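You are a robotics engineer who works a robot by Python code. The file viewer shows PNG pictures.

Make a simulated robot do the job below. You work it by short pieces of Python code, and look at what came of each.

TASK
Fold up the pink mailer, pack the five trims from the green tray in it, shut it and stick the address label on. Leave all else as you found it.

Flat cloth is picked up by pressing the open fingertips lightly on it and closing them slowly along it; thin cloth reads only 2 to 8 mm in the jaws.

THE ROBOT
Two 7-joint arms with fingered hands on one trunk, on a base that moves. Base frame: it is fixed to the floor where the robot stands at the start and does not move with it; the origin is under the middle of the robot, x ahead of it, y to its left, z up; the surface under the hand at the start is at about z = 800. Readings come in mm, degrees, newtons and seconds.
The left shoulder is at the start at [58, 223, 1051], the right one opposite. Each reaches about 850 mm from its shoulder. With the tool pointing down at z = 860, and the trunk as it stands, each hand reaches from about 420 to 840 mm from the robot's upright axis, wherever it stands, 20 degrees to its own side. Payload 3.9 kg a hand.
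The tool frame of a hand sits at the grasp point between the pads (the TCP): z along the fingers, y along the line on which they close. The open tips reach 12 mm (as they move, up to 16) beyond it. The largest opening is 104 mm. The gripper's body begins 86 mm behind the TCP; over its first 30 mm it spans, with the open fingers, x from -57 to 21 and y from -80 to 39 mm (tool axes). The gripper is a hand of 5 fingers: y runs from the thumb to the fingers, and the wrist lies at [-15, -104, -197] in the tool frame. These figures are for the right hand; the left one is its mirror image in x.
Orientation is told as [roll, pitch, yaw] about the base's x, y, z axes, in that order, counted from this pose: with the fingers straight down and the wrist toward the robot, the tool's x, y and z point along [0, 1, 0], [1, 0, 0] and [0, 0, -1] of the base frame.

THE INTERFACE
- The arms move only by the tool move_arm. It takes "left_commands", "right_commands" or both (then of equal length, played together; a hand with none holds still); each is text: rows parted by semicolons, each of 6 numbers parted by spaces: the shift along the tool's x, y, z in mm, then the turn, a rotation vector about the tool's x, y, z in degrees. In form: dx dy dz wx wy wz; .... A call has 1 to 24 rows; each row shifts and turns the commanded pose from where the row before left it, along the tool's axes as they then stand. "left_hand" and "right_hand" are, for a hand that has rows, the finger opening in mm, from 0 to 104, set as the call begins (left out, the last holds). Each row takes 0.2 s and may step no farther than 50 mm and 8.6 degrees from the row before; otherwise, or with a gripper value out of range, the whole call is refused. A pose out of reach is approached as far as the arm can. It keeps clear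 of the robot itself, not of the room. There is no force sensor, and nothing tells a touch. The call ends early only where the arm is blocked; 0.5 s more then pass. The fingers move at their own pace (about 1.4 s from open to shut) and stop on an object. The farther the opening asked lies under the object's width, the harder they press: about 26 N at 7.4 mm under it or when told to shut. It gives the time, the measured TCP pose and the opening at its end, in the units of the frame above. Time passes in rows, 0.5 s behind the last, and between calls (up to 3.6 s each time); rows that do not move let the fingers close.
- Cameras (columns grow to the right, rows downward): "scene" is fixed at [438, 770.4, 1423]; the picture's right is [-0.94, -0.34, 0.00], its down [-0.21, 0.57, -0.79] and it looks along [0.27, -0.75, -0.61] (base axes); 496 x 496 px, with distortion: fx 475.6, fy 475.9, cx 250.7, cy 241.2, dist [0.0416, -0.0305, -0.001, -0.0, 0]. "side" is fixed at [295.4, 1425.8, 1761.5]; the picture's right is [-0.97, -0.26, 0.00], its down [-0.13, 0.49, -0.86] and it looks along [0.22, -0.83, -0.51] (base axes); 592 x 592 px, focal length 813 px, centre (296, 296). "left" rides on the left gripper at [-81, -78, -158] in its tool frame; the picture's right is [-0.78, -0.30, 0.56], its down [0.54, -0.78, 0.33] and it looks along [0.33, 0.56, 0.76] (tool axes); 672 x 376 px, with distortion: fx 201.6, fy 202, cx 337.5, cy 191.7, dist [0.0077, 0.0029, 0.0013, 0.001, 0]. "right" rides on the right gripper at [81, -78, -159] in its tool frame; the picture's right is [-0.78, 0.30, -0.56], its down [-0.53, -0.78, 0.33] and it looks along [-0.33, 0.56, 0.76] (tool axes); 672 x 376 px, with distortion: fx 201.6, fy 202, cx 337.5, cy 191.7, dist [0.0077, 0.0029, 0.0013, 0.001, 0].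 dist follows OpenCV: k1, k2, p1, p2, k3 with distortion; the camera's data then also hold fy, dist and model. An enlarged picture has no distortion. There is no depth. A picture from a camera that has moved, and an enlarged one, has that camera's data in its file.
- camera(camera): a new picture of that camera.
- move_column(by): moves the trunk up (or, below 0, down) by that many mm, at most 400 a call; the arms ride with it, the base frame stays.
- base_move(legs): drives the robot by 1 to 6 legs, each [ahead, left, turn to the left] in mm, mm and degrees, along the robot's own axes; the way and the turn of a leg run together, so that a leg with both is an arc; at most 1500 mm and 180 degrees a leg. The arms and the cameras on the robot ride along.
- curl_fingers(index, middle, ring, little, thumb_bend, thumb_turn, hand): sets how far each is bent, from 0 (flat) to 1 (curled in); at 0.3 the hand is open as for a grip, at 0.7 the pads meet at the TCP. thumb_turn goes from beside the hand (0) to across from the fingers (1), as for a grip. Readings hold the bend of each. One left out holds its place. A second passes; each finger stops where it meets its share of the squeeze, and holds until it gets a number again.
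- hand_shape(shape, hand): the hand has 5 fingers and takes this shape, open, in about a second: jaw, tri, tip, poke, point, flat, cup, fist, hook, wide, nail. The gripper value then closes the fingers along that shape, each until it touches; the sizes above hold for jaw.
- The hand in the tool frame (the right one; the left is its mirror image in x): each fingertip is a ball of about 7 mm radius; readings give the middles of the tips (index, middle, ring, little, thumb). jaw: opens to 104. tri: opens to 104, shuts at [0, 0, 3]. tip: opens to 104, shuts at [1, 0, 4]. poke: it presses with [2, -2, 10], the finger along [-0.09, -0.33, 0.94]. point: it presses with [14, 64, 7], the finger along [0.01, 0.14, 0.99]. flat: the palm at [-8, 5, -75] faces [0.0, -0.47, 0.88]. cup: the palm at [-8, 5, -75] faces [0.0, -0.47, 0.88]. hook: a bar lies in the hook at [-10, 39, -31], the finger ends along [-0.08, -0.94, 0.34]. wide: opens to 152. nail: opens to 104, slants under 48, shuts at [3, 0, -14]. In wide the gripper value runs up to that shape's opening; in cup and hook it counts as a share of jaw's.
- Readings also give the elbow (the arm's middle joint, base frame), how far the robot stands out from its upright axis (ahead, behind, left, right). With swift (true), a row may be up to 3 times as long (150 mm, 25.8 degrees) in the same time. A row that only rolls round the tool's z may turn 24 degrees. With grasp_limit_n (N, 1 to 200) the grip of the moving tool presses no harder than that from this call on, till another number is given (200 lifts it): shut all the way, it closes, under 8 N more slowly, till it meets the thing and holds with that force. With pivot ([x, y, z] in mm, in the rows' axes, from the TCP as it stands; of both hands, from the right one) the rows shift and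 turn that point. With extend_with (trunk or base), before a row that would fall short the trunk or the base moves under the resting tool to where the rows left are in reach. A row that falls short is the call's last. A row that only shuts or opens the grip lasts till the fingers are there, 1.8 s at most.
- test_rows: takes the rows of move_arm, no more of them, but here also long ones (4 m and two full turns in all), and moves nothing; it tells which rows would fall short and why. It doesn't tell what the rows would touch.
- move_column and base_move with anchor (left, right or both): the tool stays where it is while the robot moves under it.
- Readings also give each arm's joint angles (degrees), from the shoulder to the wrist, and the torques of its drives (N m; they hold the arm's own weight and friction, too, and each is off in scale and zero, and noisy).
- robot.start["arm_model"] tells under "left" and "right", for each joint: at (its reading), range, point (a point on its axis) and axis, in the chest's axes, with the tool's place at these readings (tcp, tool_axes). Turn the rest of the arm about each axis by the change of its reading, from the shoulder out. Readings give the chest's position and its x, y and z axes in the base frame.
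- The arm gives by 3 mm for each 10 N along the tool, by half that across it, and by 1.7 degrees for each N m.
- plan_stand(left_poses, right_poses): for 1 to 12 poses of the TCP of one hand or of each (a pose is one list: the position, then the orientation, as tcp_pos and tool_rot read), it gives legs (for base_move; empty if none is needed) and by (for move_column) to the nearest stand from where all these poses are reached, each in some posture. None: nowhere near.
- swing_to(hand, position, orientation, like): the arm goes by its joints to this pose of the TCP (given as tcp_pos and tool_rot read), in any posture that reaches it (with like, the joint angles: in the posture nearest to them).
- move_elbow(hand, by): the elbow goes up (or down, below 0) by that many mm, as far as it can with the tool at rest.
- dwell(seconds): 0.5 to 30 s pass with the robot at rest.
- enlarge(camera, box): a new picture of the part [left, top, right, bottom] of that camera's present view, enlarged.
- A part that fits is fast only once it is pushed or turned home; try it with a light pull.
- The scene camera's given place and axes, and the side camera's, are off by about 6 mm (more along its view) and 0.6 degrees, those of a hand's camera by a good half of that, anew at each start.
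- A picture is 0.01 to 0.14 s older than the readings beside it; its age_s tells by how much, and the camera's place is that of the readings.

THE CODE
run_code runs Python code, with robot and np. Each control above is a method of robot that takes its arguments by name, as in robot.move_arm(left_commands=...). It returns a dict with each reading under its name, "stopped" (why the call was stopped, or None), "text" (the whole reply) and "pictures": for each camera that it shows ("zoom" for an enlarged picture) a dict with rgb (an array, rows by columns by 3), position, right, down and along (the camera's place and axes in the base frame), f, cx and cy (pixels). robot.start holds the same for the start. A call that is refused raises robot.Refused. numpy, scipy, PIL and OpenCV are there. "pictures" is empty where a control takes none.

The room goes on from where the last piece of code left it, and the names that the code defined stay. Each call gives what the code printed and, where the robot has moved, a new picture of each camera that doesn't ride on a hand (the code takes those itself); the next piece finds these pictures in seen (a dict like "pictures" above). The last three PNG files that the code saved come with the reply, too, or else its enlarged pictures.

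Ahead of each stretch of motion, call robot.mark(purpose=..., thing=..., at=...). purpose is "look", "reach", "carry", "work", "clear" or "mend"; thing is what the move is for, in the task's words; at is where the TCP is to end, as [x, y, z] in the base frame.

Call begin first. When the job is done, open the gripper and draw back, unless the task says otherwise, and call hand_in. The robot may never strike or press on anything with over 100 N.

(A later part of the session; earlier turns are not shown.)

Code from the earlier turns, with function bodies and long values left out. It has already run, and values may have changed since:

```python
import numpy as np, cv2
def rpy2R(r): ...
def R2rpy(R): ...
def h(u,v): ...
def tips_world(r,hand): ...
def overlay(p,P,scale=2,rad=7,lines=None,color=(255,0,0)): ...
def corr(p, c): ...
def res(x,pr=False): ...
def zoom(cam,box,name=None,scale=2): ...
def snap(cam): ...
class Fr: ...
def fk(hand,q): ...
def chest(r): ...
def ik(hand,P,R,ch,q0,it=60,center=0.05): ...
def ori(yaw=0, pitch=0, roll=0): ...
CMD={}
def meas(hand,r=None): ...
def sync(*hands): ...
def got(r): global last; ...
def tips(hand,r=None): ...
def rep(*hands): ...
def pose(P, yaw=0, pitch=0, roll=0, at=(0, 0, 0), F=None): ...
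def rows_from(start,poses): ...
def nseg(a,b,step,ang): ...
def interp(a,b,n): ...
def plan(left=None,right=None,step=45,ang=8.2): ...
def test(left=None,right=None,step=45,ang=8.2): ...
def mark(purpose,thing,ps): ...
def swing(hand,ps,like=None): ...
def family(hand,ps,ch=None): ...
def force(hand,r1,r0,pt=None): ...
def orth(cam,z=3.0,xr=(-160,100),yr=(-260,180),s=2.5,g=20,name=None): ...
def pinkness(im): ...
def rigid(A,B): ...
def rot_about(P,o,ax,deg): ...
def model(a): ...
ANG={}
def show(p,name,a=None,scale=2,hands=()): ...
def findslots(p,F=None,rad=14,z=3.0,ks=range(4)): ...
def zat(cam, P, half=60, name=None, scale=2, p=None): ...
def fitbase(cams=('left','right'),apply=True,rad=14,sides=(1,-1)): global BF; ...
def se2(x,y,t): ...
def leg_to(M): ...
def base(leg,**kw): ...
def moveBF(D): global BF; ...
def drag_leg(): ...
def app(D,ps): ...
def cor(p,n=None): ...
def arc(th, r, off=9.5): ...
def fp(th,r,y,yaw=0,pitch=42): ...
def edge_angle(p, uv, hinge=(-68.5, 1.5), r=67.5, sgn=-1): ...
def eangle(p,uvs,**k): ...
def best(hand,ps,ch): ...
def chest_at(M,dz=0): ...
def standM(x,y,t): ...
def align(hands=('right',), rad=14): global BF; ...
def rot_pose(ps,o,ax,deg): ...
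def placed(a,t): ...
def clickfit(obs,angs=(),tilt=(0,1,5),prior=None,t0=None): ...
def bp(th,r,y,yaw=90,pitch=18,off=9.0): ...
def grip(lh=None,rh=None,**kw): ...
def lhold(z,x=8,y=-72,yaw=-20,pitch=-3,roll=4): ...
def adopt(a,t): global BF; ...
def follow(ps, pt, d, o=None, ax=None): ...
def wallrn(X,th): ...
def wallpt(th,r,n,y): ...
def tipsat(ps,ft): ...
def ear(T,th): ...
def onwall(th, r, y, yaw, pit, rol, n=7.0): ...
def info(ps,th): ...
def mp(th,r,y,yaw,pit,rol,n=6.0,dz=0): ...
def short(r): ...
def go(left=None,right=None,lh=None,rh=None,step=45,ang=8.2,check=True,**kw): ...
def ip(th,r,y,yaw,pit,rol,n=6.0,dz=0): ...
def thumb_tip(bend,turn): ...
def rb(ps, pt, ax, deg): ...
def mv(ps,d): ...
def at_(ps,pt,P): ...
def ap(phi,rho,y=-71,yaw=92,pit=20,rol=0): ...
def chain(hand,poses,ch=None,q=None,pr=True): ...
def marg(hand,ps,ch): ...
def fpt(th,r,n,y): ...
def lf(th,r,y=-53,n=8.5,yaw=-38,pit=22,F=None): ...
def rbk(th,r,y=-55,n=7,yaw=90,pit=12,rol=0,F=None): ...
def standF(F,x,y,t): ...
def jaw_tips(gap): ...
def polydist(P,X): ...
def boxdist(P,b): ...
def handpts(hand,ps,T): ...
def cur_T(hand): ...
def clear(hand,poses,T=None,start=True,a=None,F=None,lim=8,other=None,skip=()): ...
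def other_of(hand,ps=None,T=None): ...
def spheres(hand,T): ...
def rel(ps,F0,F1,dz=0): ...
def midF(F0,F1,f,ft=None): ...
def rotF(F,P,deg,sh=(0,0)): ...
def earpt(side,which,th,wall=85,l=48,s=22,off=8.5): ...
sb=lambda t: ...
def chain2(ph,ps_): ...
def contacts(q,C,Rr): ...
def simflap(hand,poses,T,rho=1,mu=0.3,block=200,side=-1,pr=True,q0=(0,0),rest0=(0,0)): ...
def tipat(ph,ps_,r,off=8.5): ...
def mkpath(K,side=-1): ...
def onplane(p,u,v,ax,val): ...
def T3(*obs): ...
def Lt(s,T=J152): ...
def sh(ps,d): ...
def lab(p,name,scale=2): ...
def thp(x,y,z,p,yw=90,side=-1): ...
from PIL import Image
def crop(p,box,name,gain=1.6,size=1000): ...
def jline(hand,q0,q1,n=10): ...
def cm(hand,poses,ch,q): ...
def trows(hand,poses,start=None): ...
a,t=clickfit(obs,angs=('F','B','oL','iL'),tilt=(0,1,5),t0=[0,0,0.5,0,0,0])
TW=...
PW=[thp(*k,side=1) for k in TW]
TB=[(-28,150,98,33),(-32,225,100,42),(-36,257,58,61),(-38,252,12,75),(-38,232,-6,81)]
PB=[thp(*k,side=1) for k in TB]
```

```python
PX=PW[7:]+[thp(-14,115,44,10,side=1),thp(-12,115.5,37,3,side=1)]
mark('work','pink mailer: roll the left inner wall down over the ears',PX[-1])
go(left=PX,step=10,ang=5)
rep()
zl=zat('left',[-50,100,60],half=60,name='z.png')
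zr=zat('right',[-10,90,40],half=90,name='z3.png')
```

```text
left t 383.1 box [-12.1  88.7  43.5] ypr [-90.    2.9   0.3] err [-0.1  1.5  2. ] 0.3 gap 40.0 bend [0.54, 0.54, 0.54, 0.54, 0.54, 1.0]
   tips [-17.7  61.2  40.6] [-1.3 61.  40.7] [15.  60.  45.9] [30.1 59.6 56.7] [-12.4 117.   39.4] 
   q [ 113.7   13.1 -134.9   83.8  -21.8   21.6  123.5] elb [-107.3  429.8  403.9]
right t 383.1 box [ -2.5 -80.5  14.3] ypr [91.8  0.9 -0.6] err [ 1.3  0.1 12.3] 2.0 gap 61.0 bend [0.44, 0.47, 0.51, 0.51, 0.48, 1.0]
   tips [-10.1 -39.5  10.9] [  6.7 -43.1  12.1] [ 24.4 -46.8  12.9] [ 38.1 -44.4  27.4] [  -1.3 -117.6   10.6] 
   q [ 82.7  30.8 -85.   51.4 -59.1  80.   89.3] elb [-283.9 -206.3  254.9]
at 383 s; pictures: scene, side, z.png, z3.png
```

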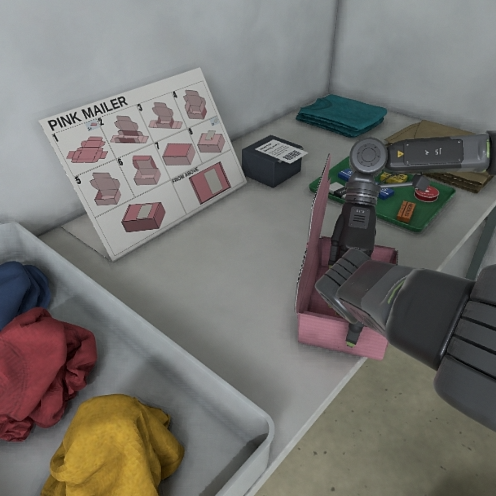

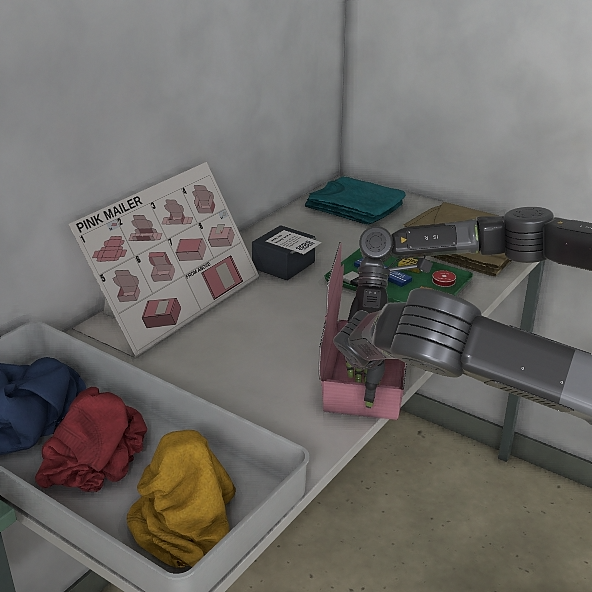

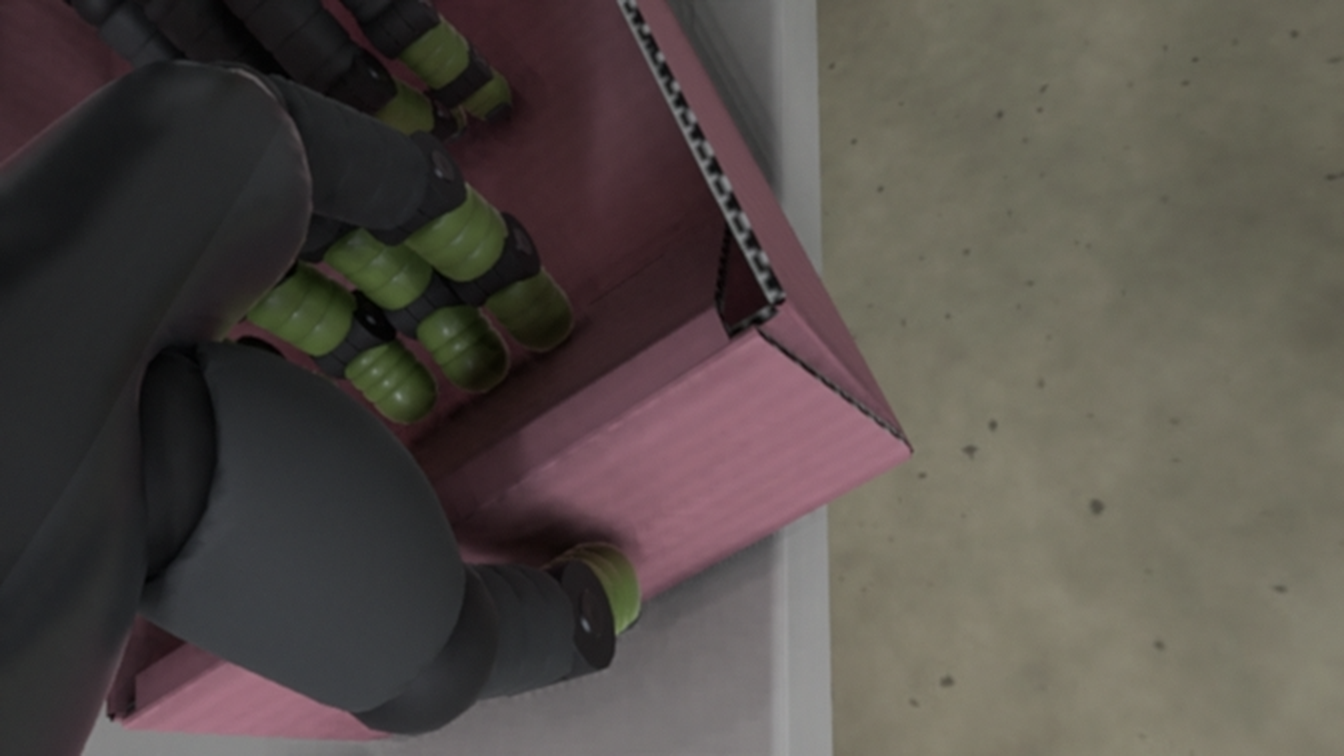

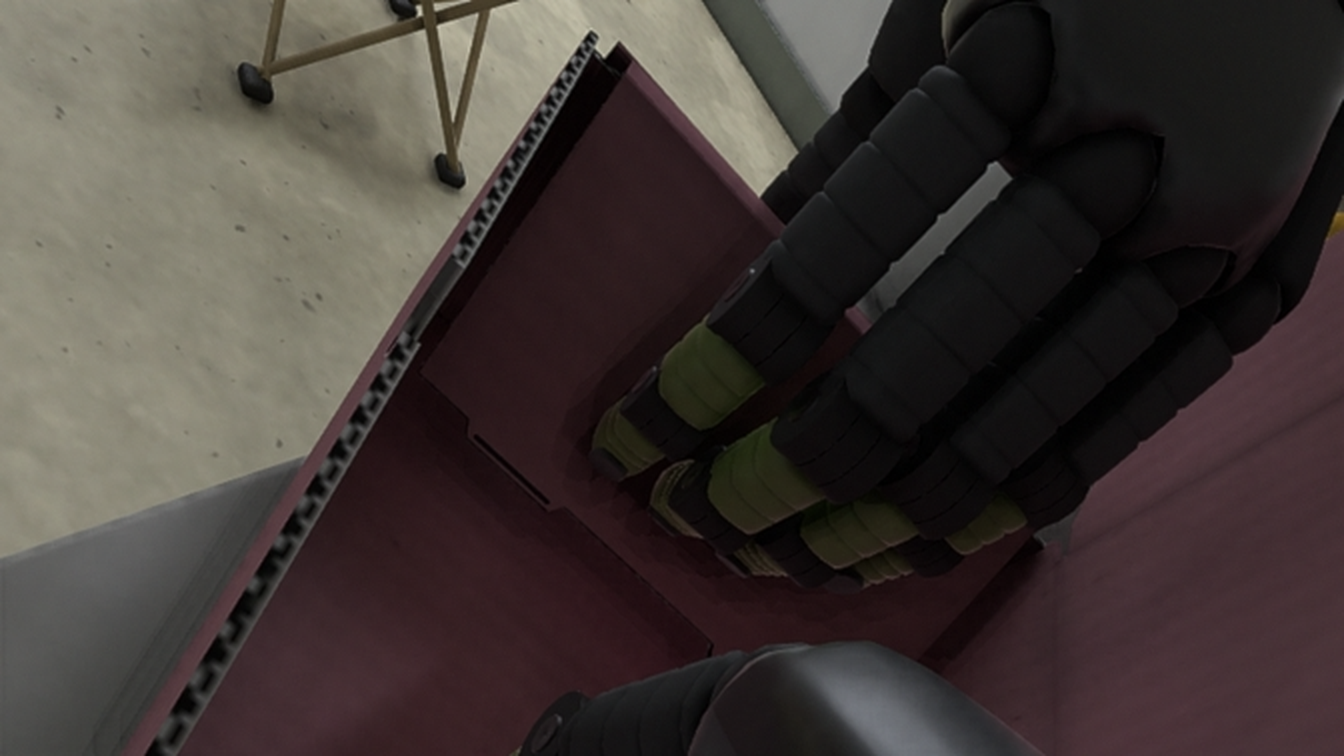

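```python
pP=pose([-10,101.5,23],-90,0,0)
clear('left',[pP],T=8,start=None,lim=20,skip=('iL','oL','eFL','eBL'),other=other_of('right'))
mark('work','pink mailer: press the left inner wall out against the ears',pP)
go(left=[pP],lh=0,grasp_limit_n=7.5,step=2.1)
rep()
zl=zat('left',[-55,102,70],half=30,name='z.png')
zr=zat('right',[-30,100,8],half=30,name='z3.png')
```

```text
l 0 [-10. 102.  23.] {'base': (9, 'index'), 'dL': (20, 'palm'), 'table': (12, 'index')}
left t 386.1 box [-9.5 97.8 28.7] ypr [-90.1   0.3   0.2] err [ 0.5 -3.7  5.7] 0.4 gap 24.2 bend [0.62, 0.62, 0.61, 0.64, 0.61, 1.0]
   tips [-16.1  79.9  26.1] [ 1.7 77.9 25.3] [18.5 77.6 29. ] [33.5 82.1 40.4] [ -9.4 114.3  26.7] 
   q [ 113.3   12.2 -136.9   83.   -22.1   22.3  123.6] elb [-111.5  422.4  400.2]
right t 386.1 box [ -2.9 -80.5  14.1] ypr [91.8  1.1 -0.5] err [ 0.9  0.  12.1] 2.2 gap 60.1 bend [0.44, 0.47, 0.51, 0.51, 0.49, 1.0]
   tips [ -9.  -39.2  11.1] [  6.3 -43.2  12. ] [ 24.  -46.9  12.8] [ 37.7 -44.5  27.2] [  -1.7 -117.6   10.3] 
   q [ 82.7  30.8 -85.   51.3 -59.   79.9  89.2] elb [-283.9 -206.3  254.9]
at 386 s; pictures: scene, side, z.png, z3.png
```

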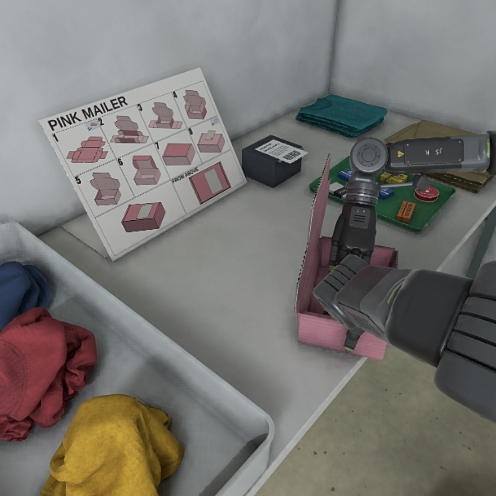

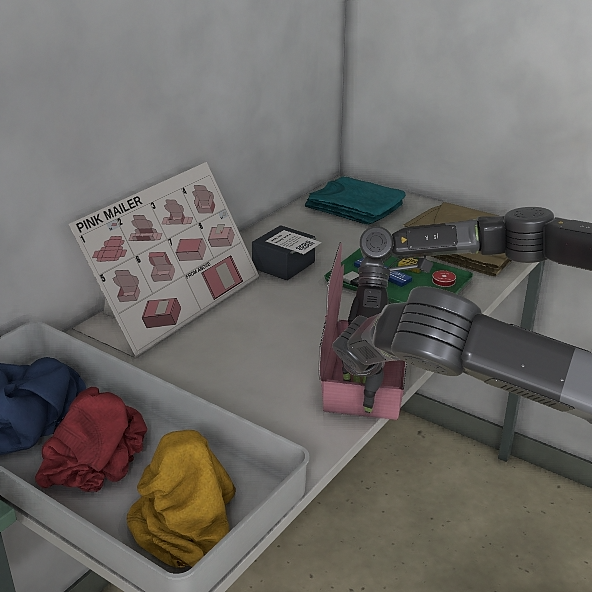

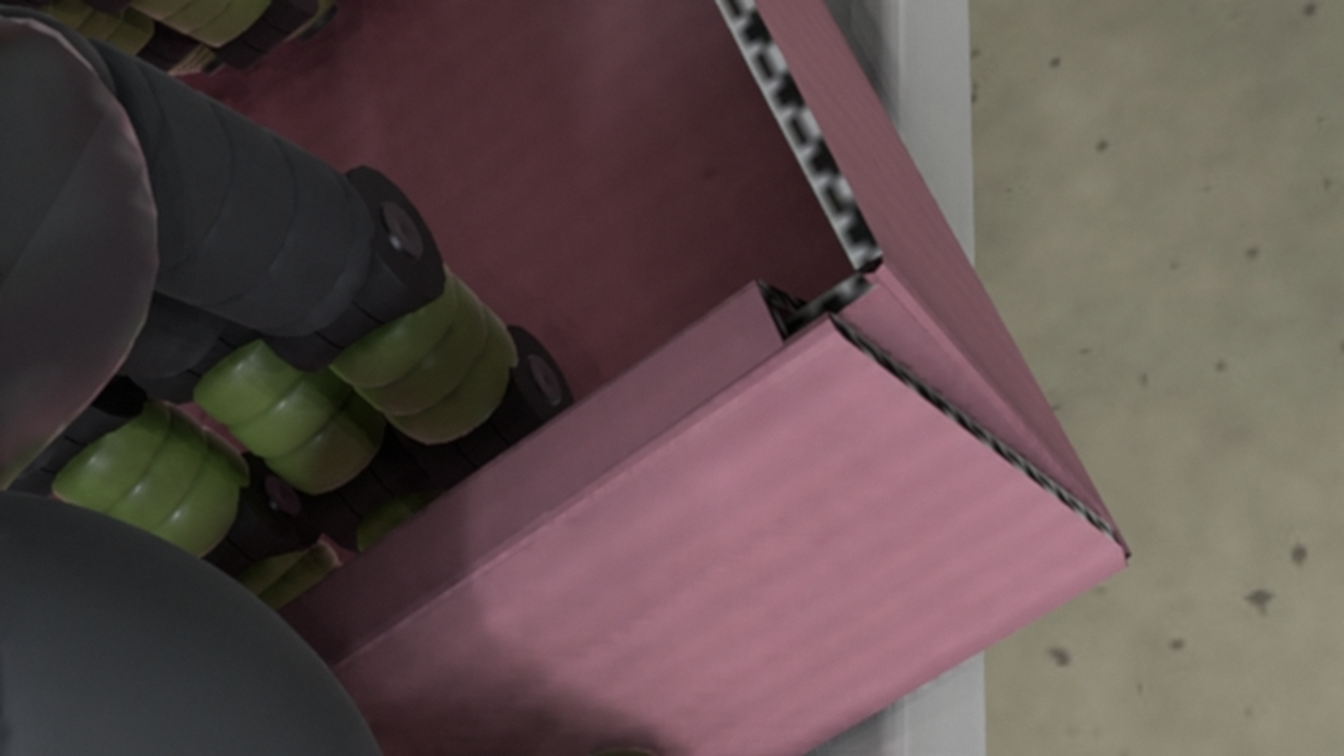

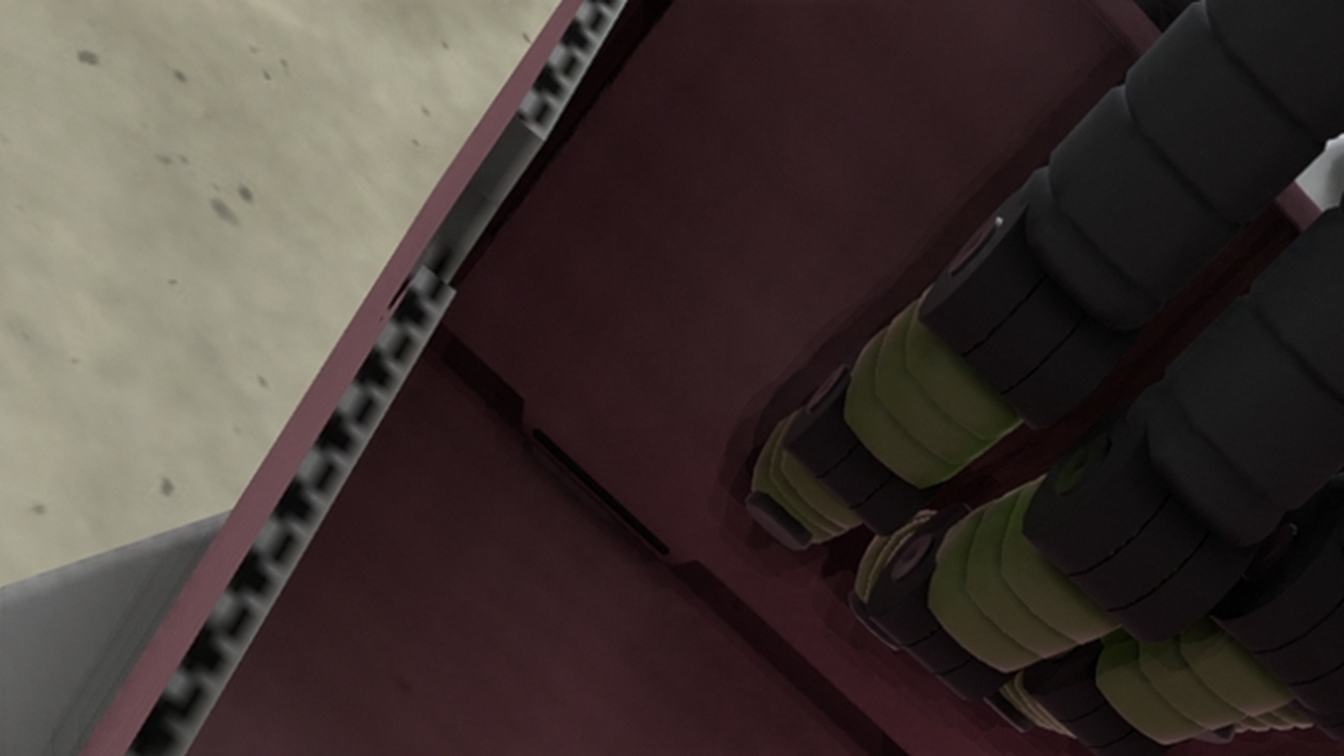

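```python
go(left=[sh(pP,[0,0.5,0])]*3,grasp_limit_n=13)
rep('left')
zl=zat('left',[-55,102,70],half=30,name='z.png')
zr=zat('right',[-30,100,8],half=30,name='z3.png')
```

```text
left t 387.1 box [-11.5  99.9  28.6] ypr [-90.1   0.3   0.1] err [-1.5 -2.1  5.6] 0.3 gap 23.6 bend [0.62, 0.62, 0.62, 0.64, 0.62, 1.0]
   tips [-18.1  82.1  26. ] [-0.1 82.3 25.1] [16.2 81.5 28.5] [31.6 84.2 40.3] [-11.6 115.3  26.2] 
   q [ 113.3   12.3 -136.9   83.1  -22.    22.3  123.6] elb [-109.4  423.7  401.3]
at 387 s; pictures: scene, side, z.png, z3.png
```

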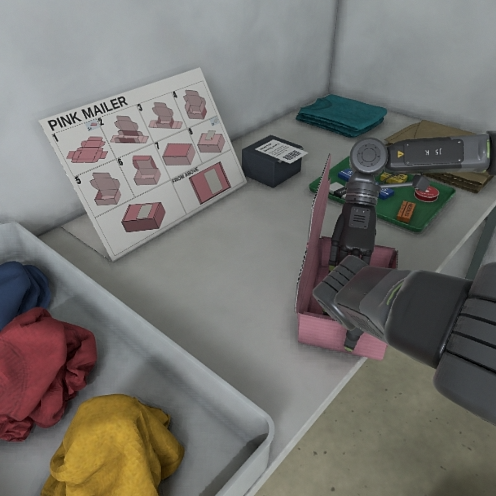

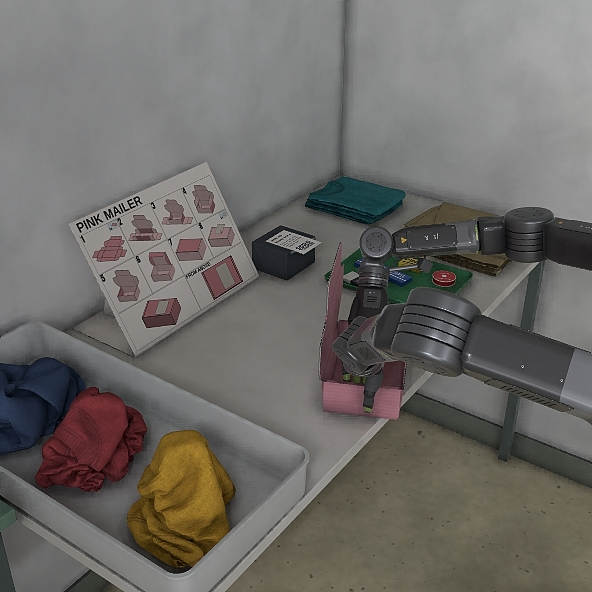

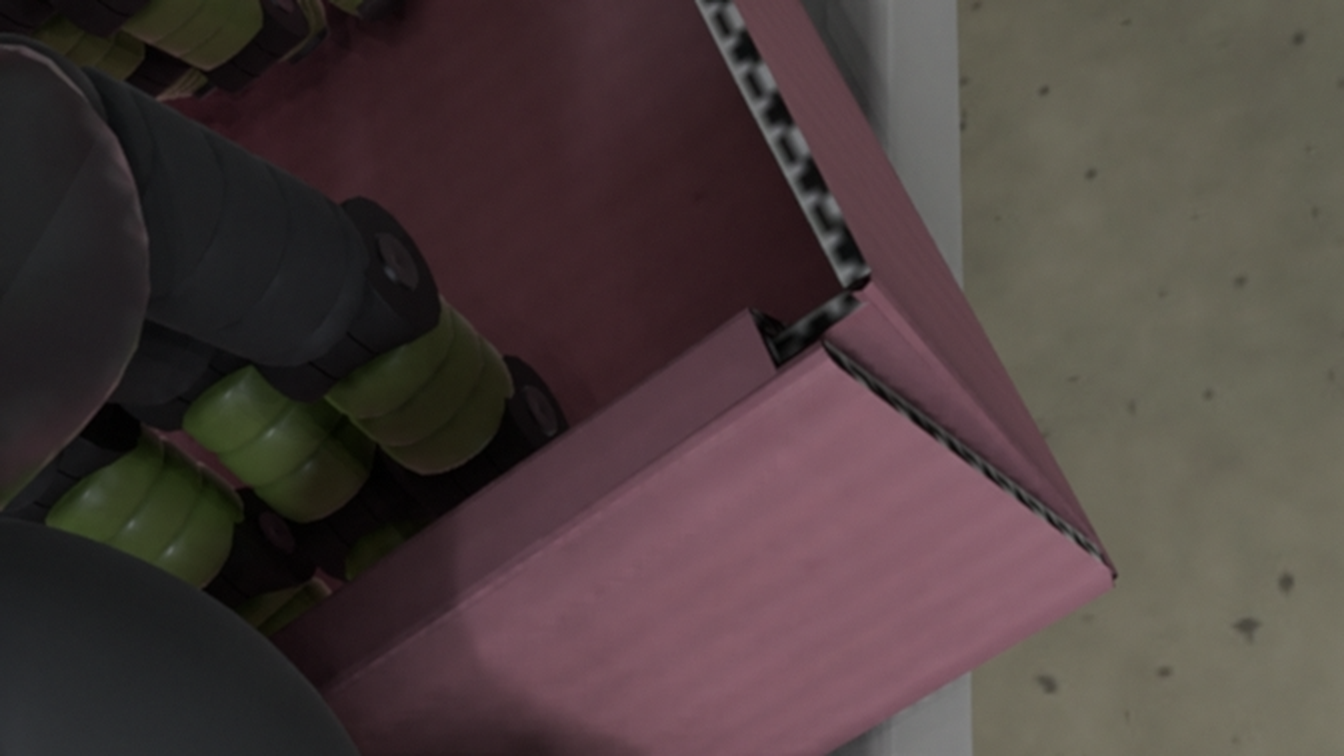

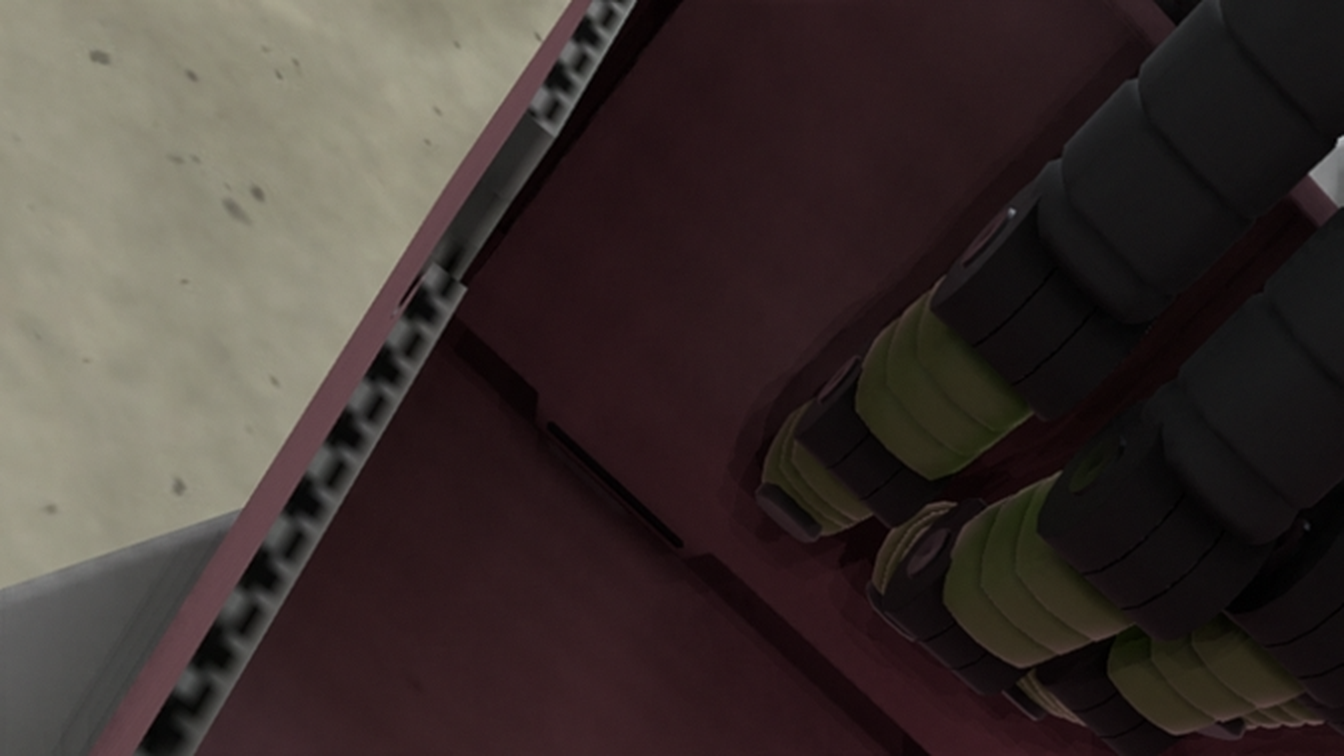

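```python
pP2=pose([-10,103,28.5],-90,0,0)
go(left=[pP2],step=3)
go(left=[pP2]*3,grasp_limit_n=20)
rep('left')
zl=zat('left',[-55,102,70],half=30,name='z.png')
zr=zat('right',[-30,100,8],half=30,name='z3.png')
```

```text
left t 389.1 box [-11.4 103.3  29. ] ypr [-90.2  -0.    0. ] err [-1.4  0.3  0.5] 0.2 gap 19.7 bend [0.65, 0.64, 0.64, 0.66, 0.63, 1.0]
   tips [-17.2  88.7  25.9] [ 0.2 87.6 25.3] [17.6 87.6 30. ] [31.3 89.8 41.2] [-10.3 116.5  28.3] 
   q [ 113.6   12.5 -137.1   83.4  -22.    22.5  123.6] elb [-109.5  424.5  404.9]
at 390 s; pictures: scene, side, z.png, z3.png
```

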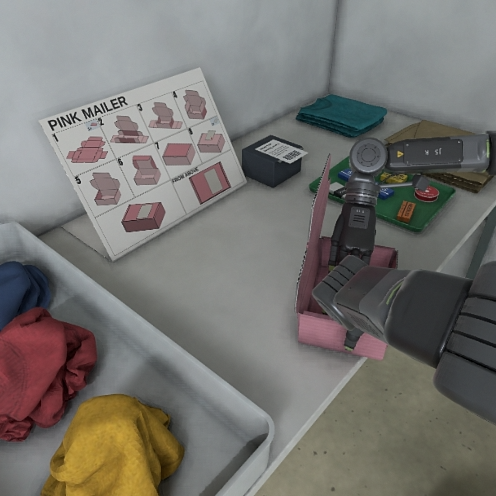

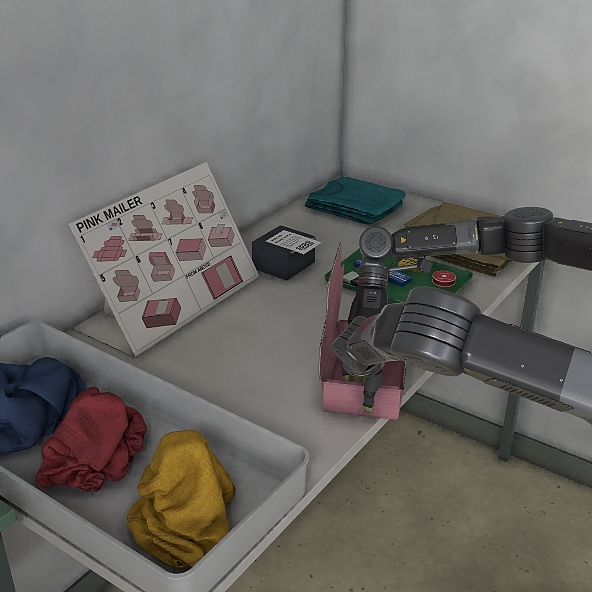

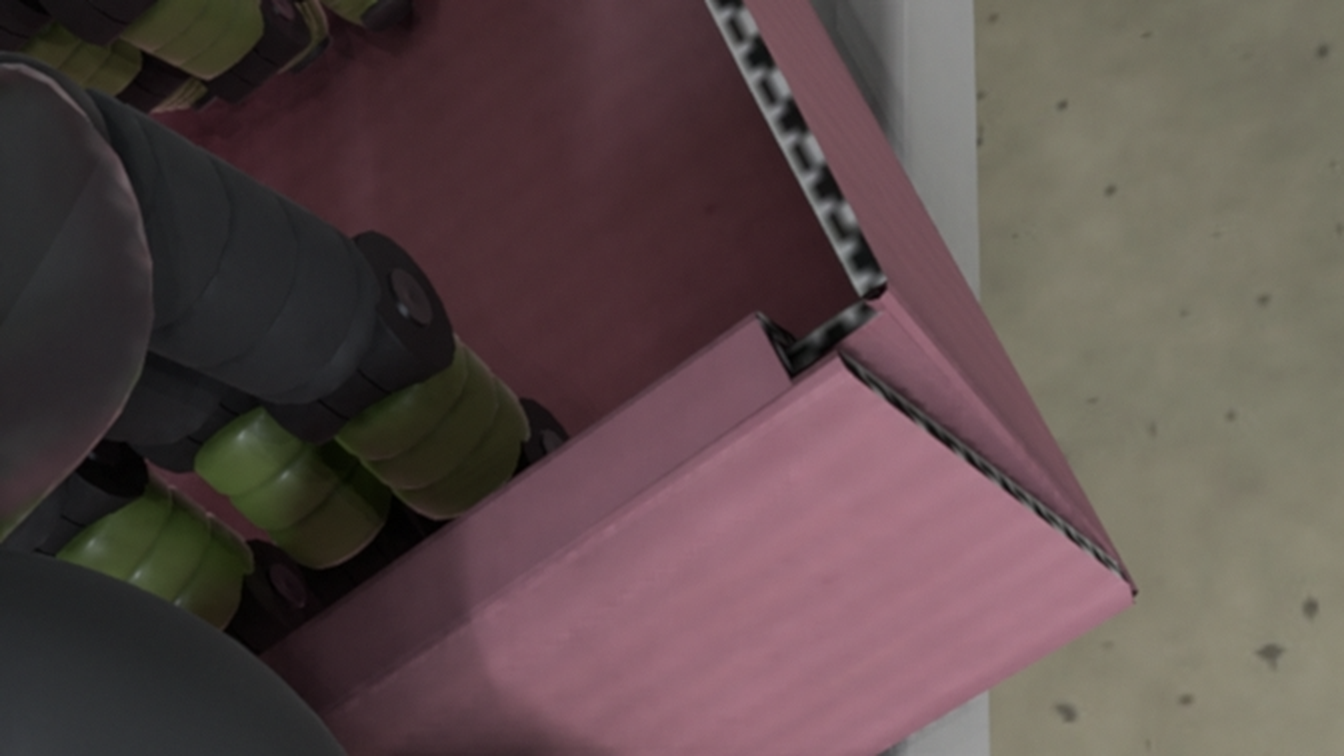

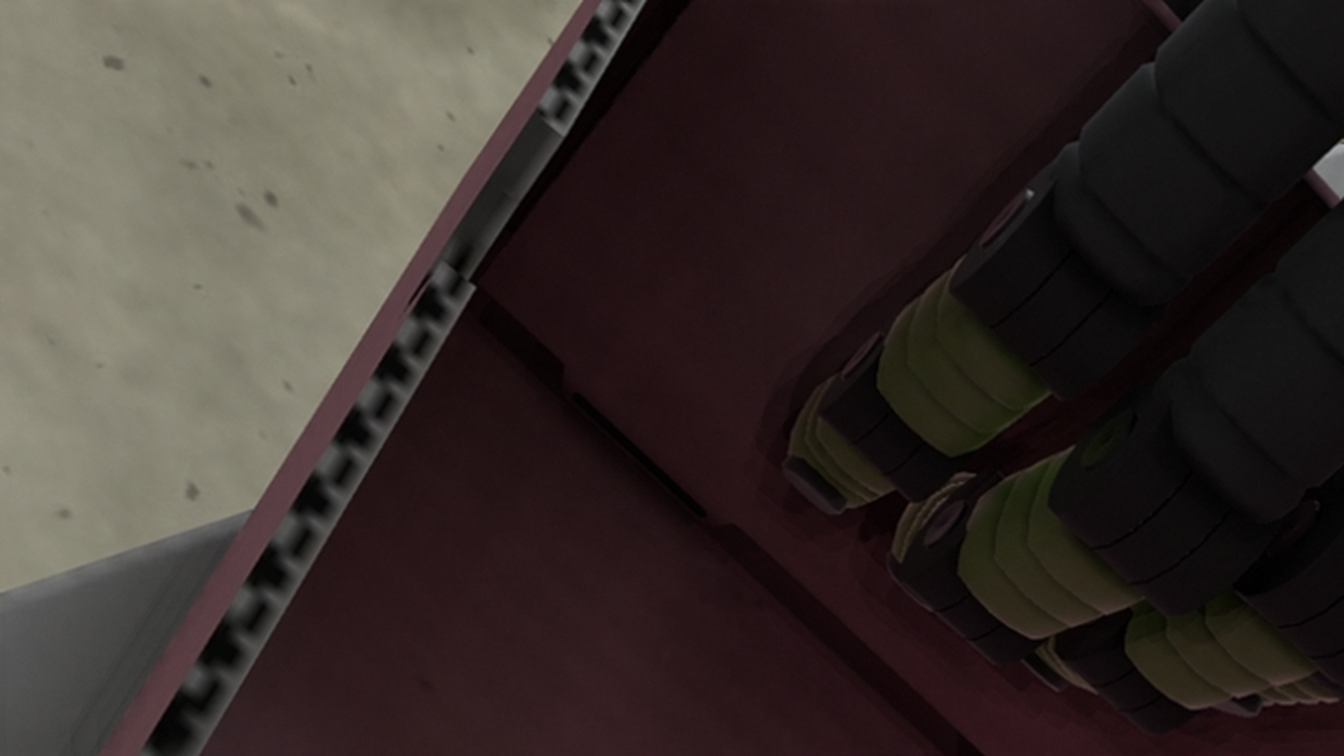

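```python
pP3=pose([-10,107,29.5],-90,0,0)
go(left=[pP3]*3,grasp_limit_n=200,step=2)
rep()
zl=zat('left',[-55,102,70],half=30,name='z.png')
zr=zat('right',[-30,100,8],half=30,name='z3.png')
```

```text
left t 391.0 box [-10.6 106.5  29.1] ypr [-90.3  -0.   -0.1] err [-0.6 -0.5 -0.4] 0.3 gap 7.9 bend [0.69, 0.68, 0.67, 0.69, 0.67, 1.0]
   tips [-17.3  96.3  25.6] [ 1.1 95.  26.1] [16.3 94.5 30.7] [32.7 96.4 41.4] [-10.4 115.1  26.5] 
   q [ 113.8   13.1 -137.2   84.   -22.1   22.6  123.4] elb [-111.1  430.6  403. ]
right t 391.0 box [ -2.4 -80.6  14.1] ypr [91.9  1.1 -0.4] err [ 1.4  0.  12.1] 2.1 gap 60.7 bend [0.44, 0.47, 0.51, 0.51, 0.48, 1.0]
   tips [ -9.9 -39.4  10.6] [  7.  -42.9  11.6] [ 24.5 -46.9  12.7] [ 38.2 -44.5  27.2] [  -0.7 -118.3   10.5] 
   q [ 82.7  30.9 -85.   51.5 -59.   80.   89.3] elb [-286.  -209.9  253.4]
at 391 s; pictures: scene, side, z.png, z3.png
```

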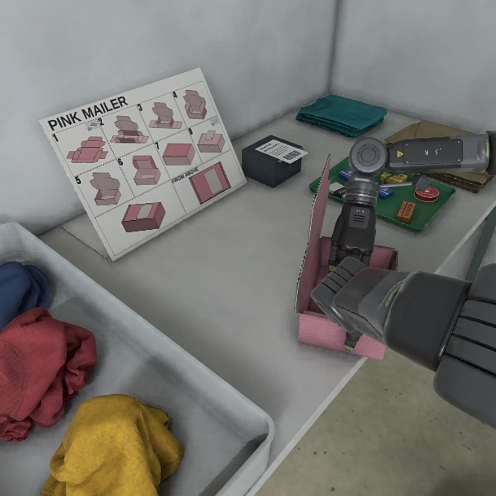

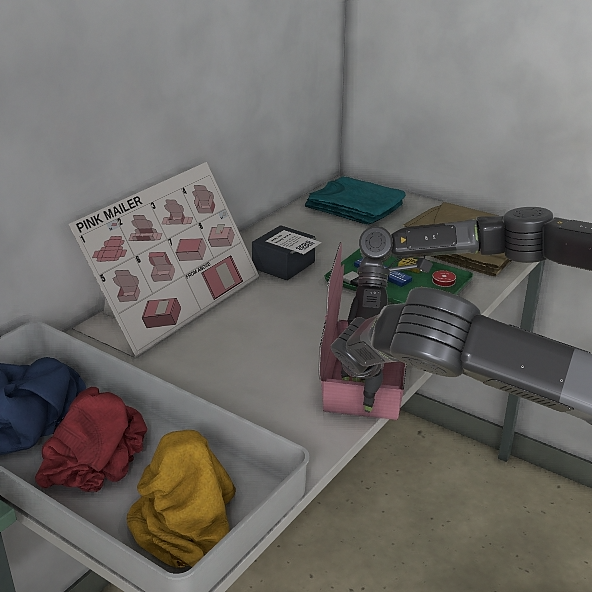

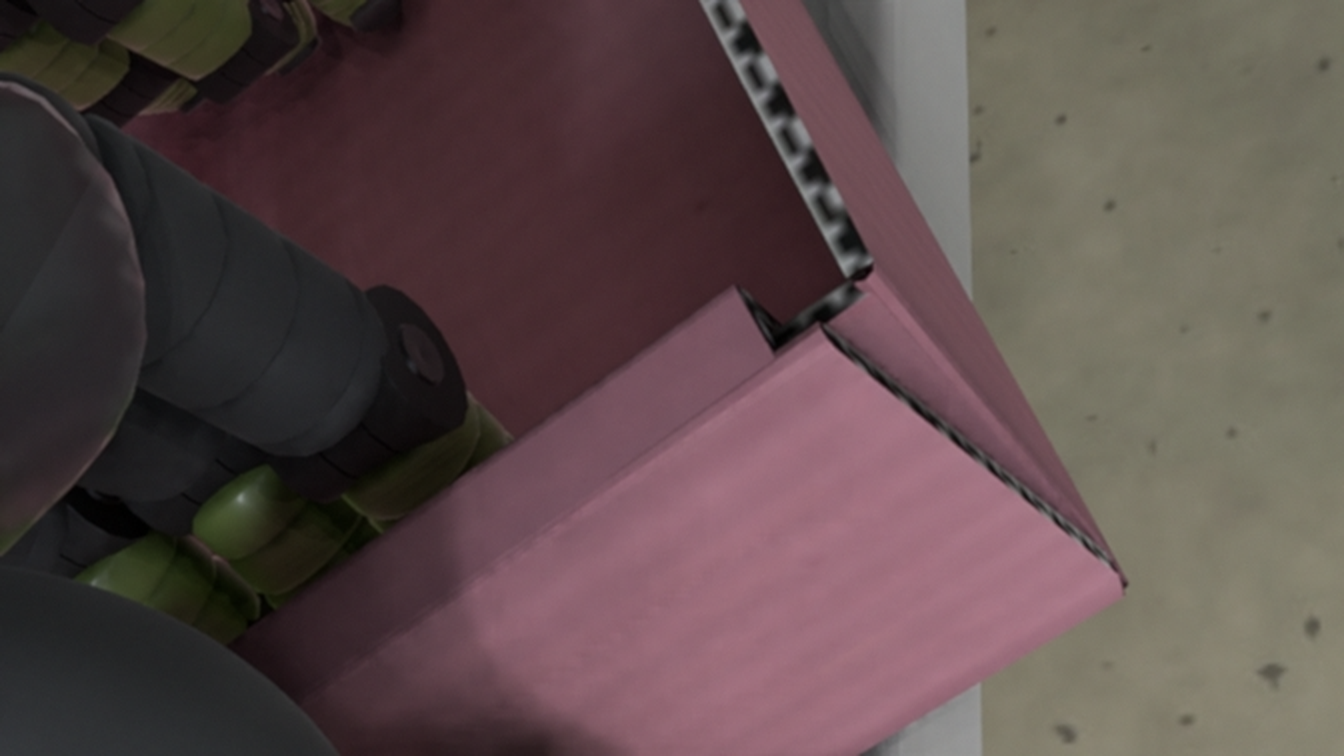

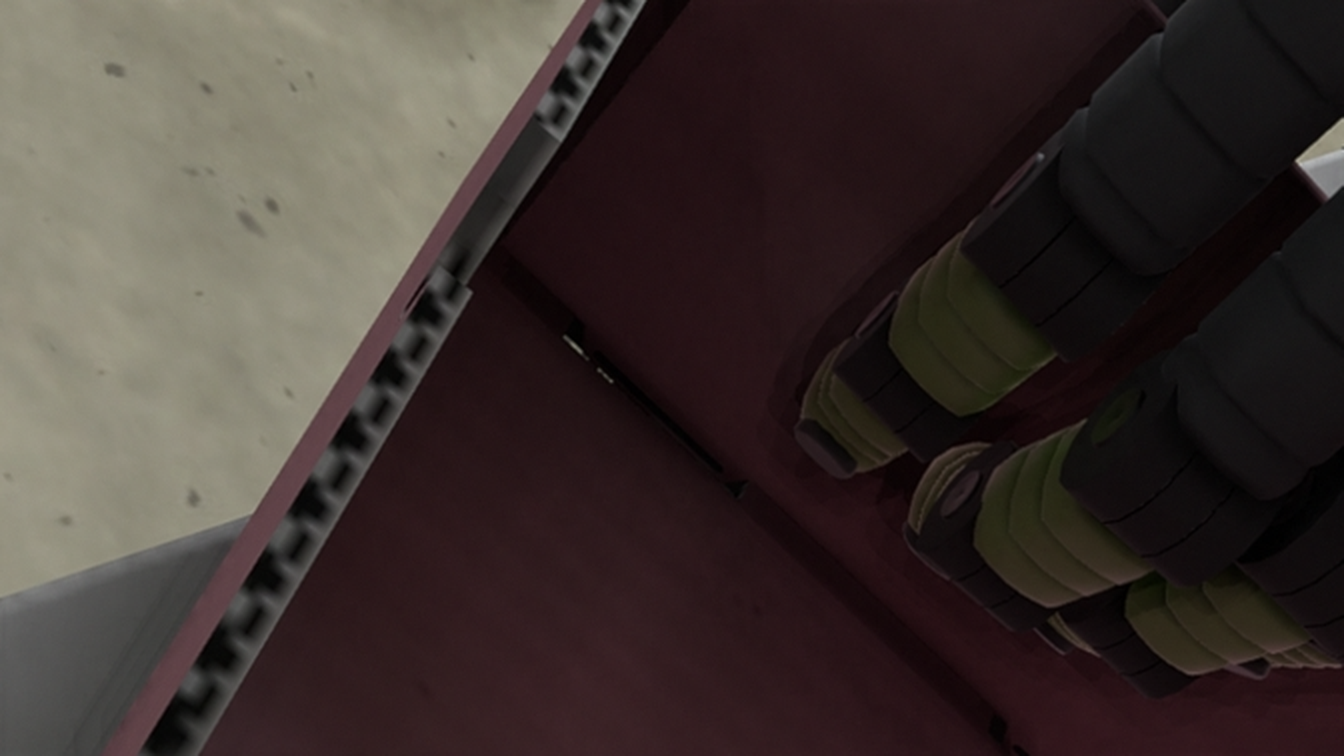

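```python
def ztab(name,cam='right',P=[-30,100,5],half=14,gain=3.0):
    p=zat(cam,P,half=half); im=np.clip(p['rgb'].astype(float)*gain,0,255).astype(np.uint8)
    Image.fromarray(im).resize((im.shape[1]*2,im.shape[0]*2),Image.BICUBIC).save(name); return p
t0=ztab('z0.png')
pP4=pose([-10,105,21],-90,0,0)
mark('work','pink mailer: press the left inner wall down into its slots',pP4)
go(left=[pP4],step=3)
t1=ztab('z1.png')
go(left=[pP4]*2,grasp_limit_n=8)
rep('left')
t2=ztab('z2.png')
```

```text
left t 393.1 box [-10.4 104.2  28.1] ypr [-90.2   0.1   0.2] err [-0.4 -0.8  7.1] 0.3 gap 9.6 bend [0.69, 0.7, 0.68, 0.7, 0.67, 1.0]
   tips [-15.4  95.7  25.5] [ 0.8 94.6 26.8] [17.1 92.9 27.6] [33.2 95.8 40.5] [-10.8 116.   26.8] 
   q [ 113.3   12.8 -137.1   83.3  -22.1   22.4  123.2] elb [-111.1  426.6  402.2]
at 393 s; pictures: scene, side, z0.png, z1.png, z2.png
```

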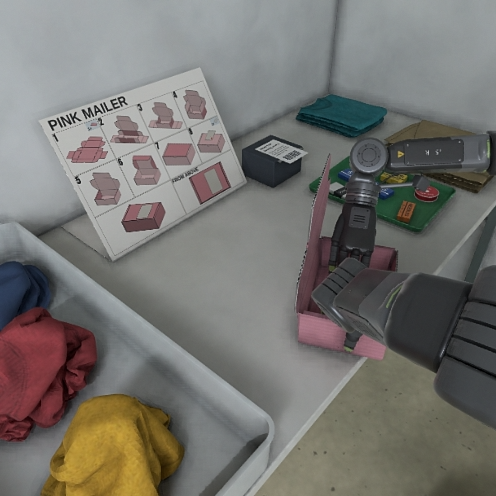

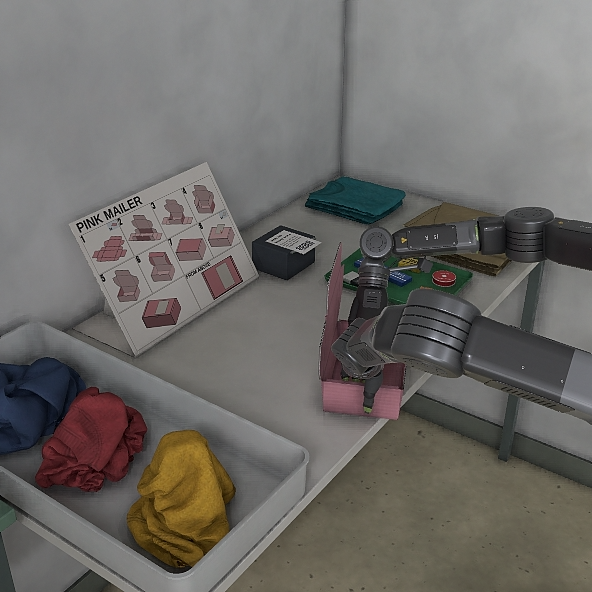

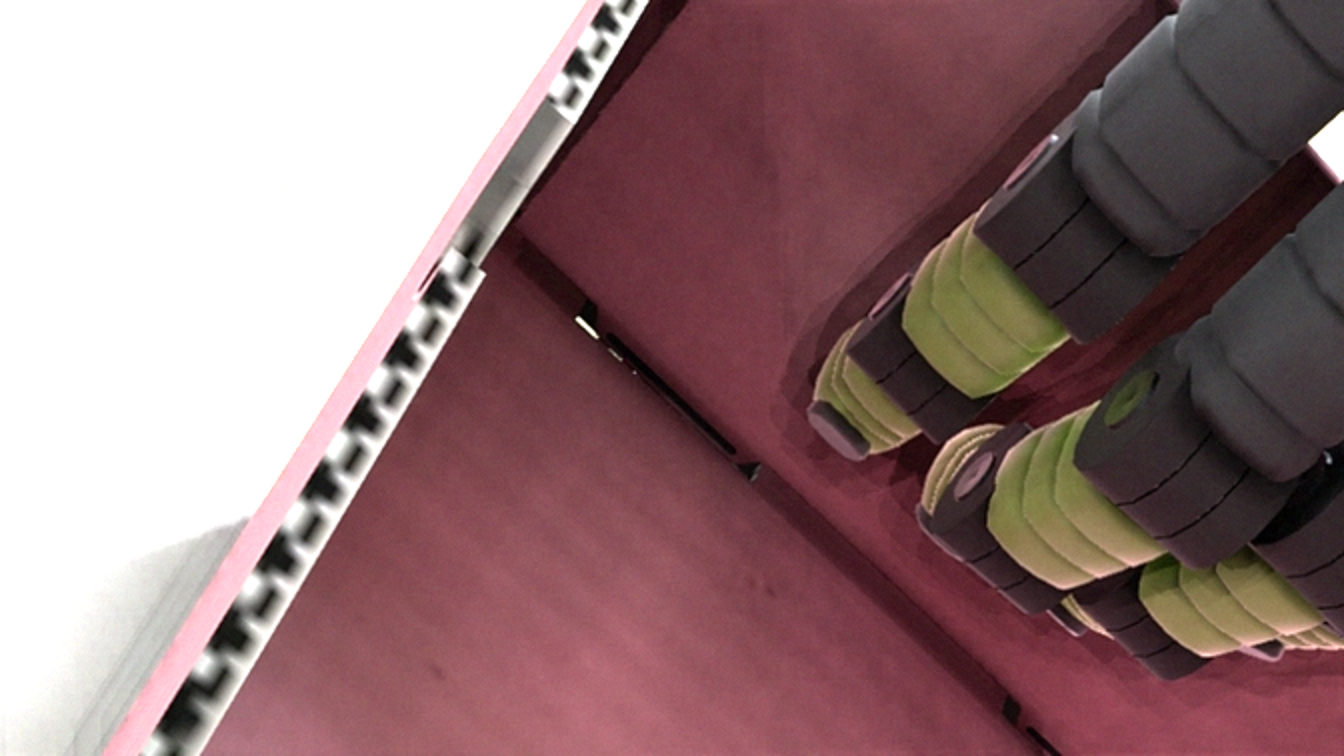

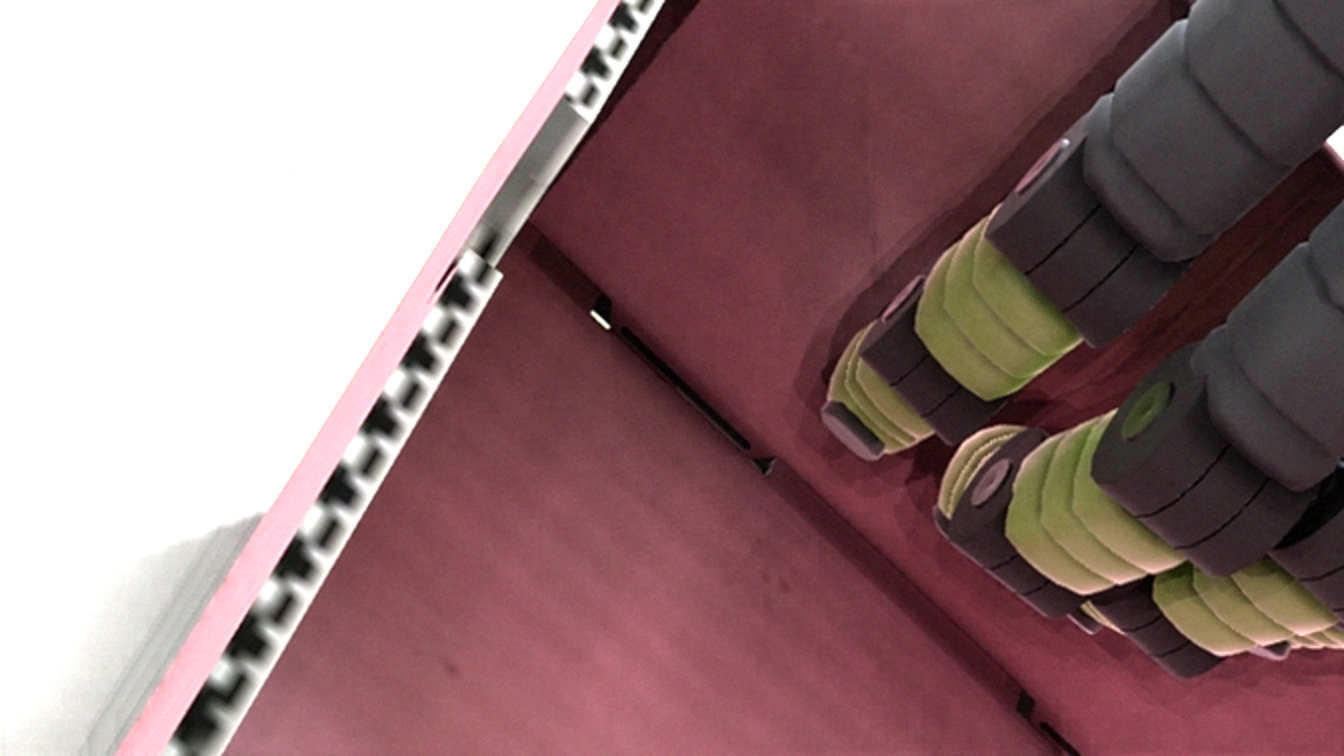

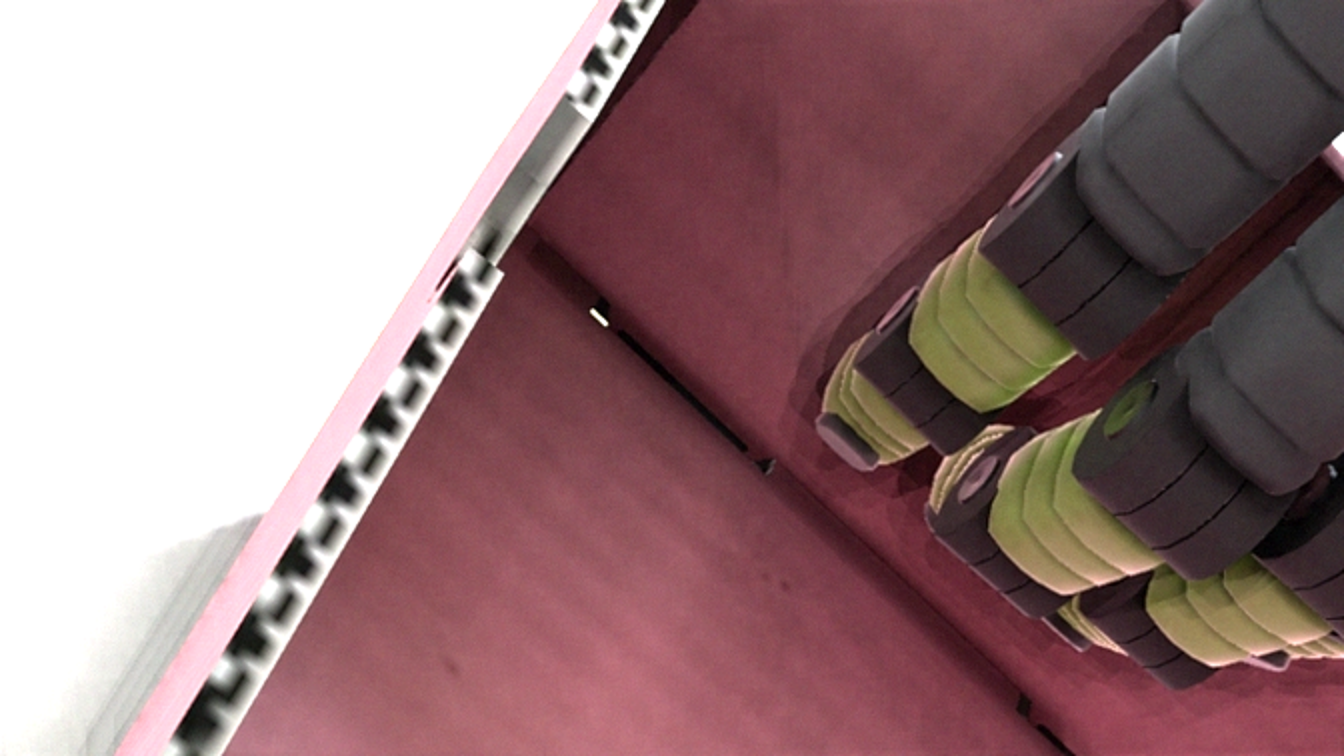

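```python
pP5=pose([-10,104.5,17],-90,0,0)
go(left=[pP5],step=2)
t1=ztab('z1.png')
go(left=[pP5]*2,grasp_limit_n=4)
rep('left')
t2=ztab('z2.png')
zl=zat('left',[-55,102,70],half=30,name='z.png')
```

```text
left t 395.2 box [-10.  103.9  20.9] ypr [-90.1   0.1   0.2] err [-0.  -0.6  3.9] 0.2 gap 7.5 bend [0.68, 0.69, 0.68, 0.7, 0.67, 1.0]
   tips [-16.   94.4  16.5] [ 0.6 93.9 18.1] [18.1 93.9 20.9] [31.5 95.5 33.1] [ -8.7 115.8  17.7] 
   q [ 112.7   12.5 -137.3   83.1  -22.2   21.9  123. ] elb [-108.5  424.2  397.4]
at 395 s; pictures: scene, side, z1.png, z2.png, z.png
```

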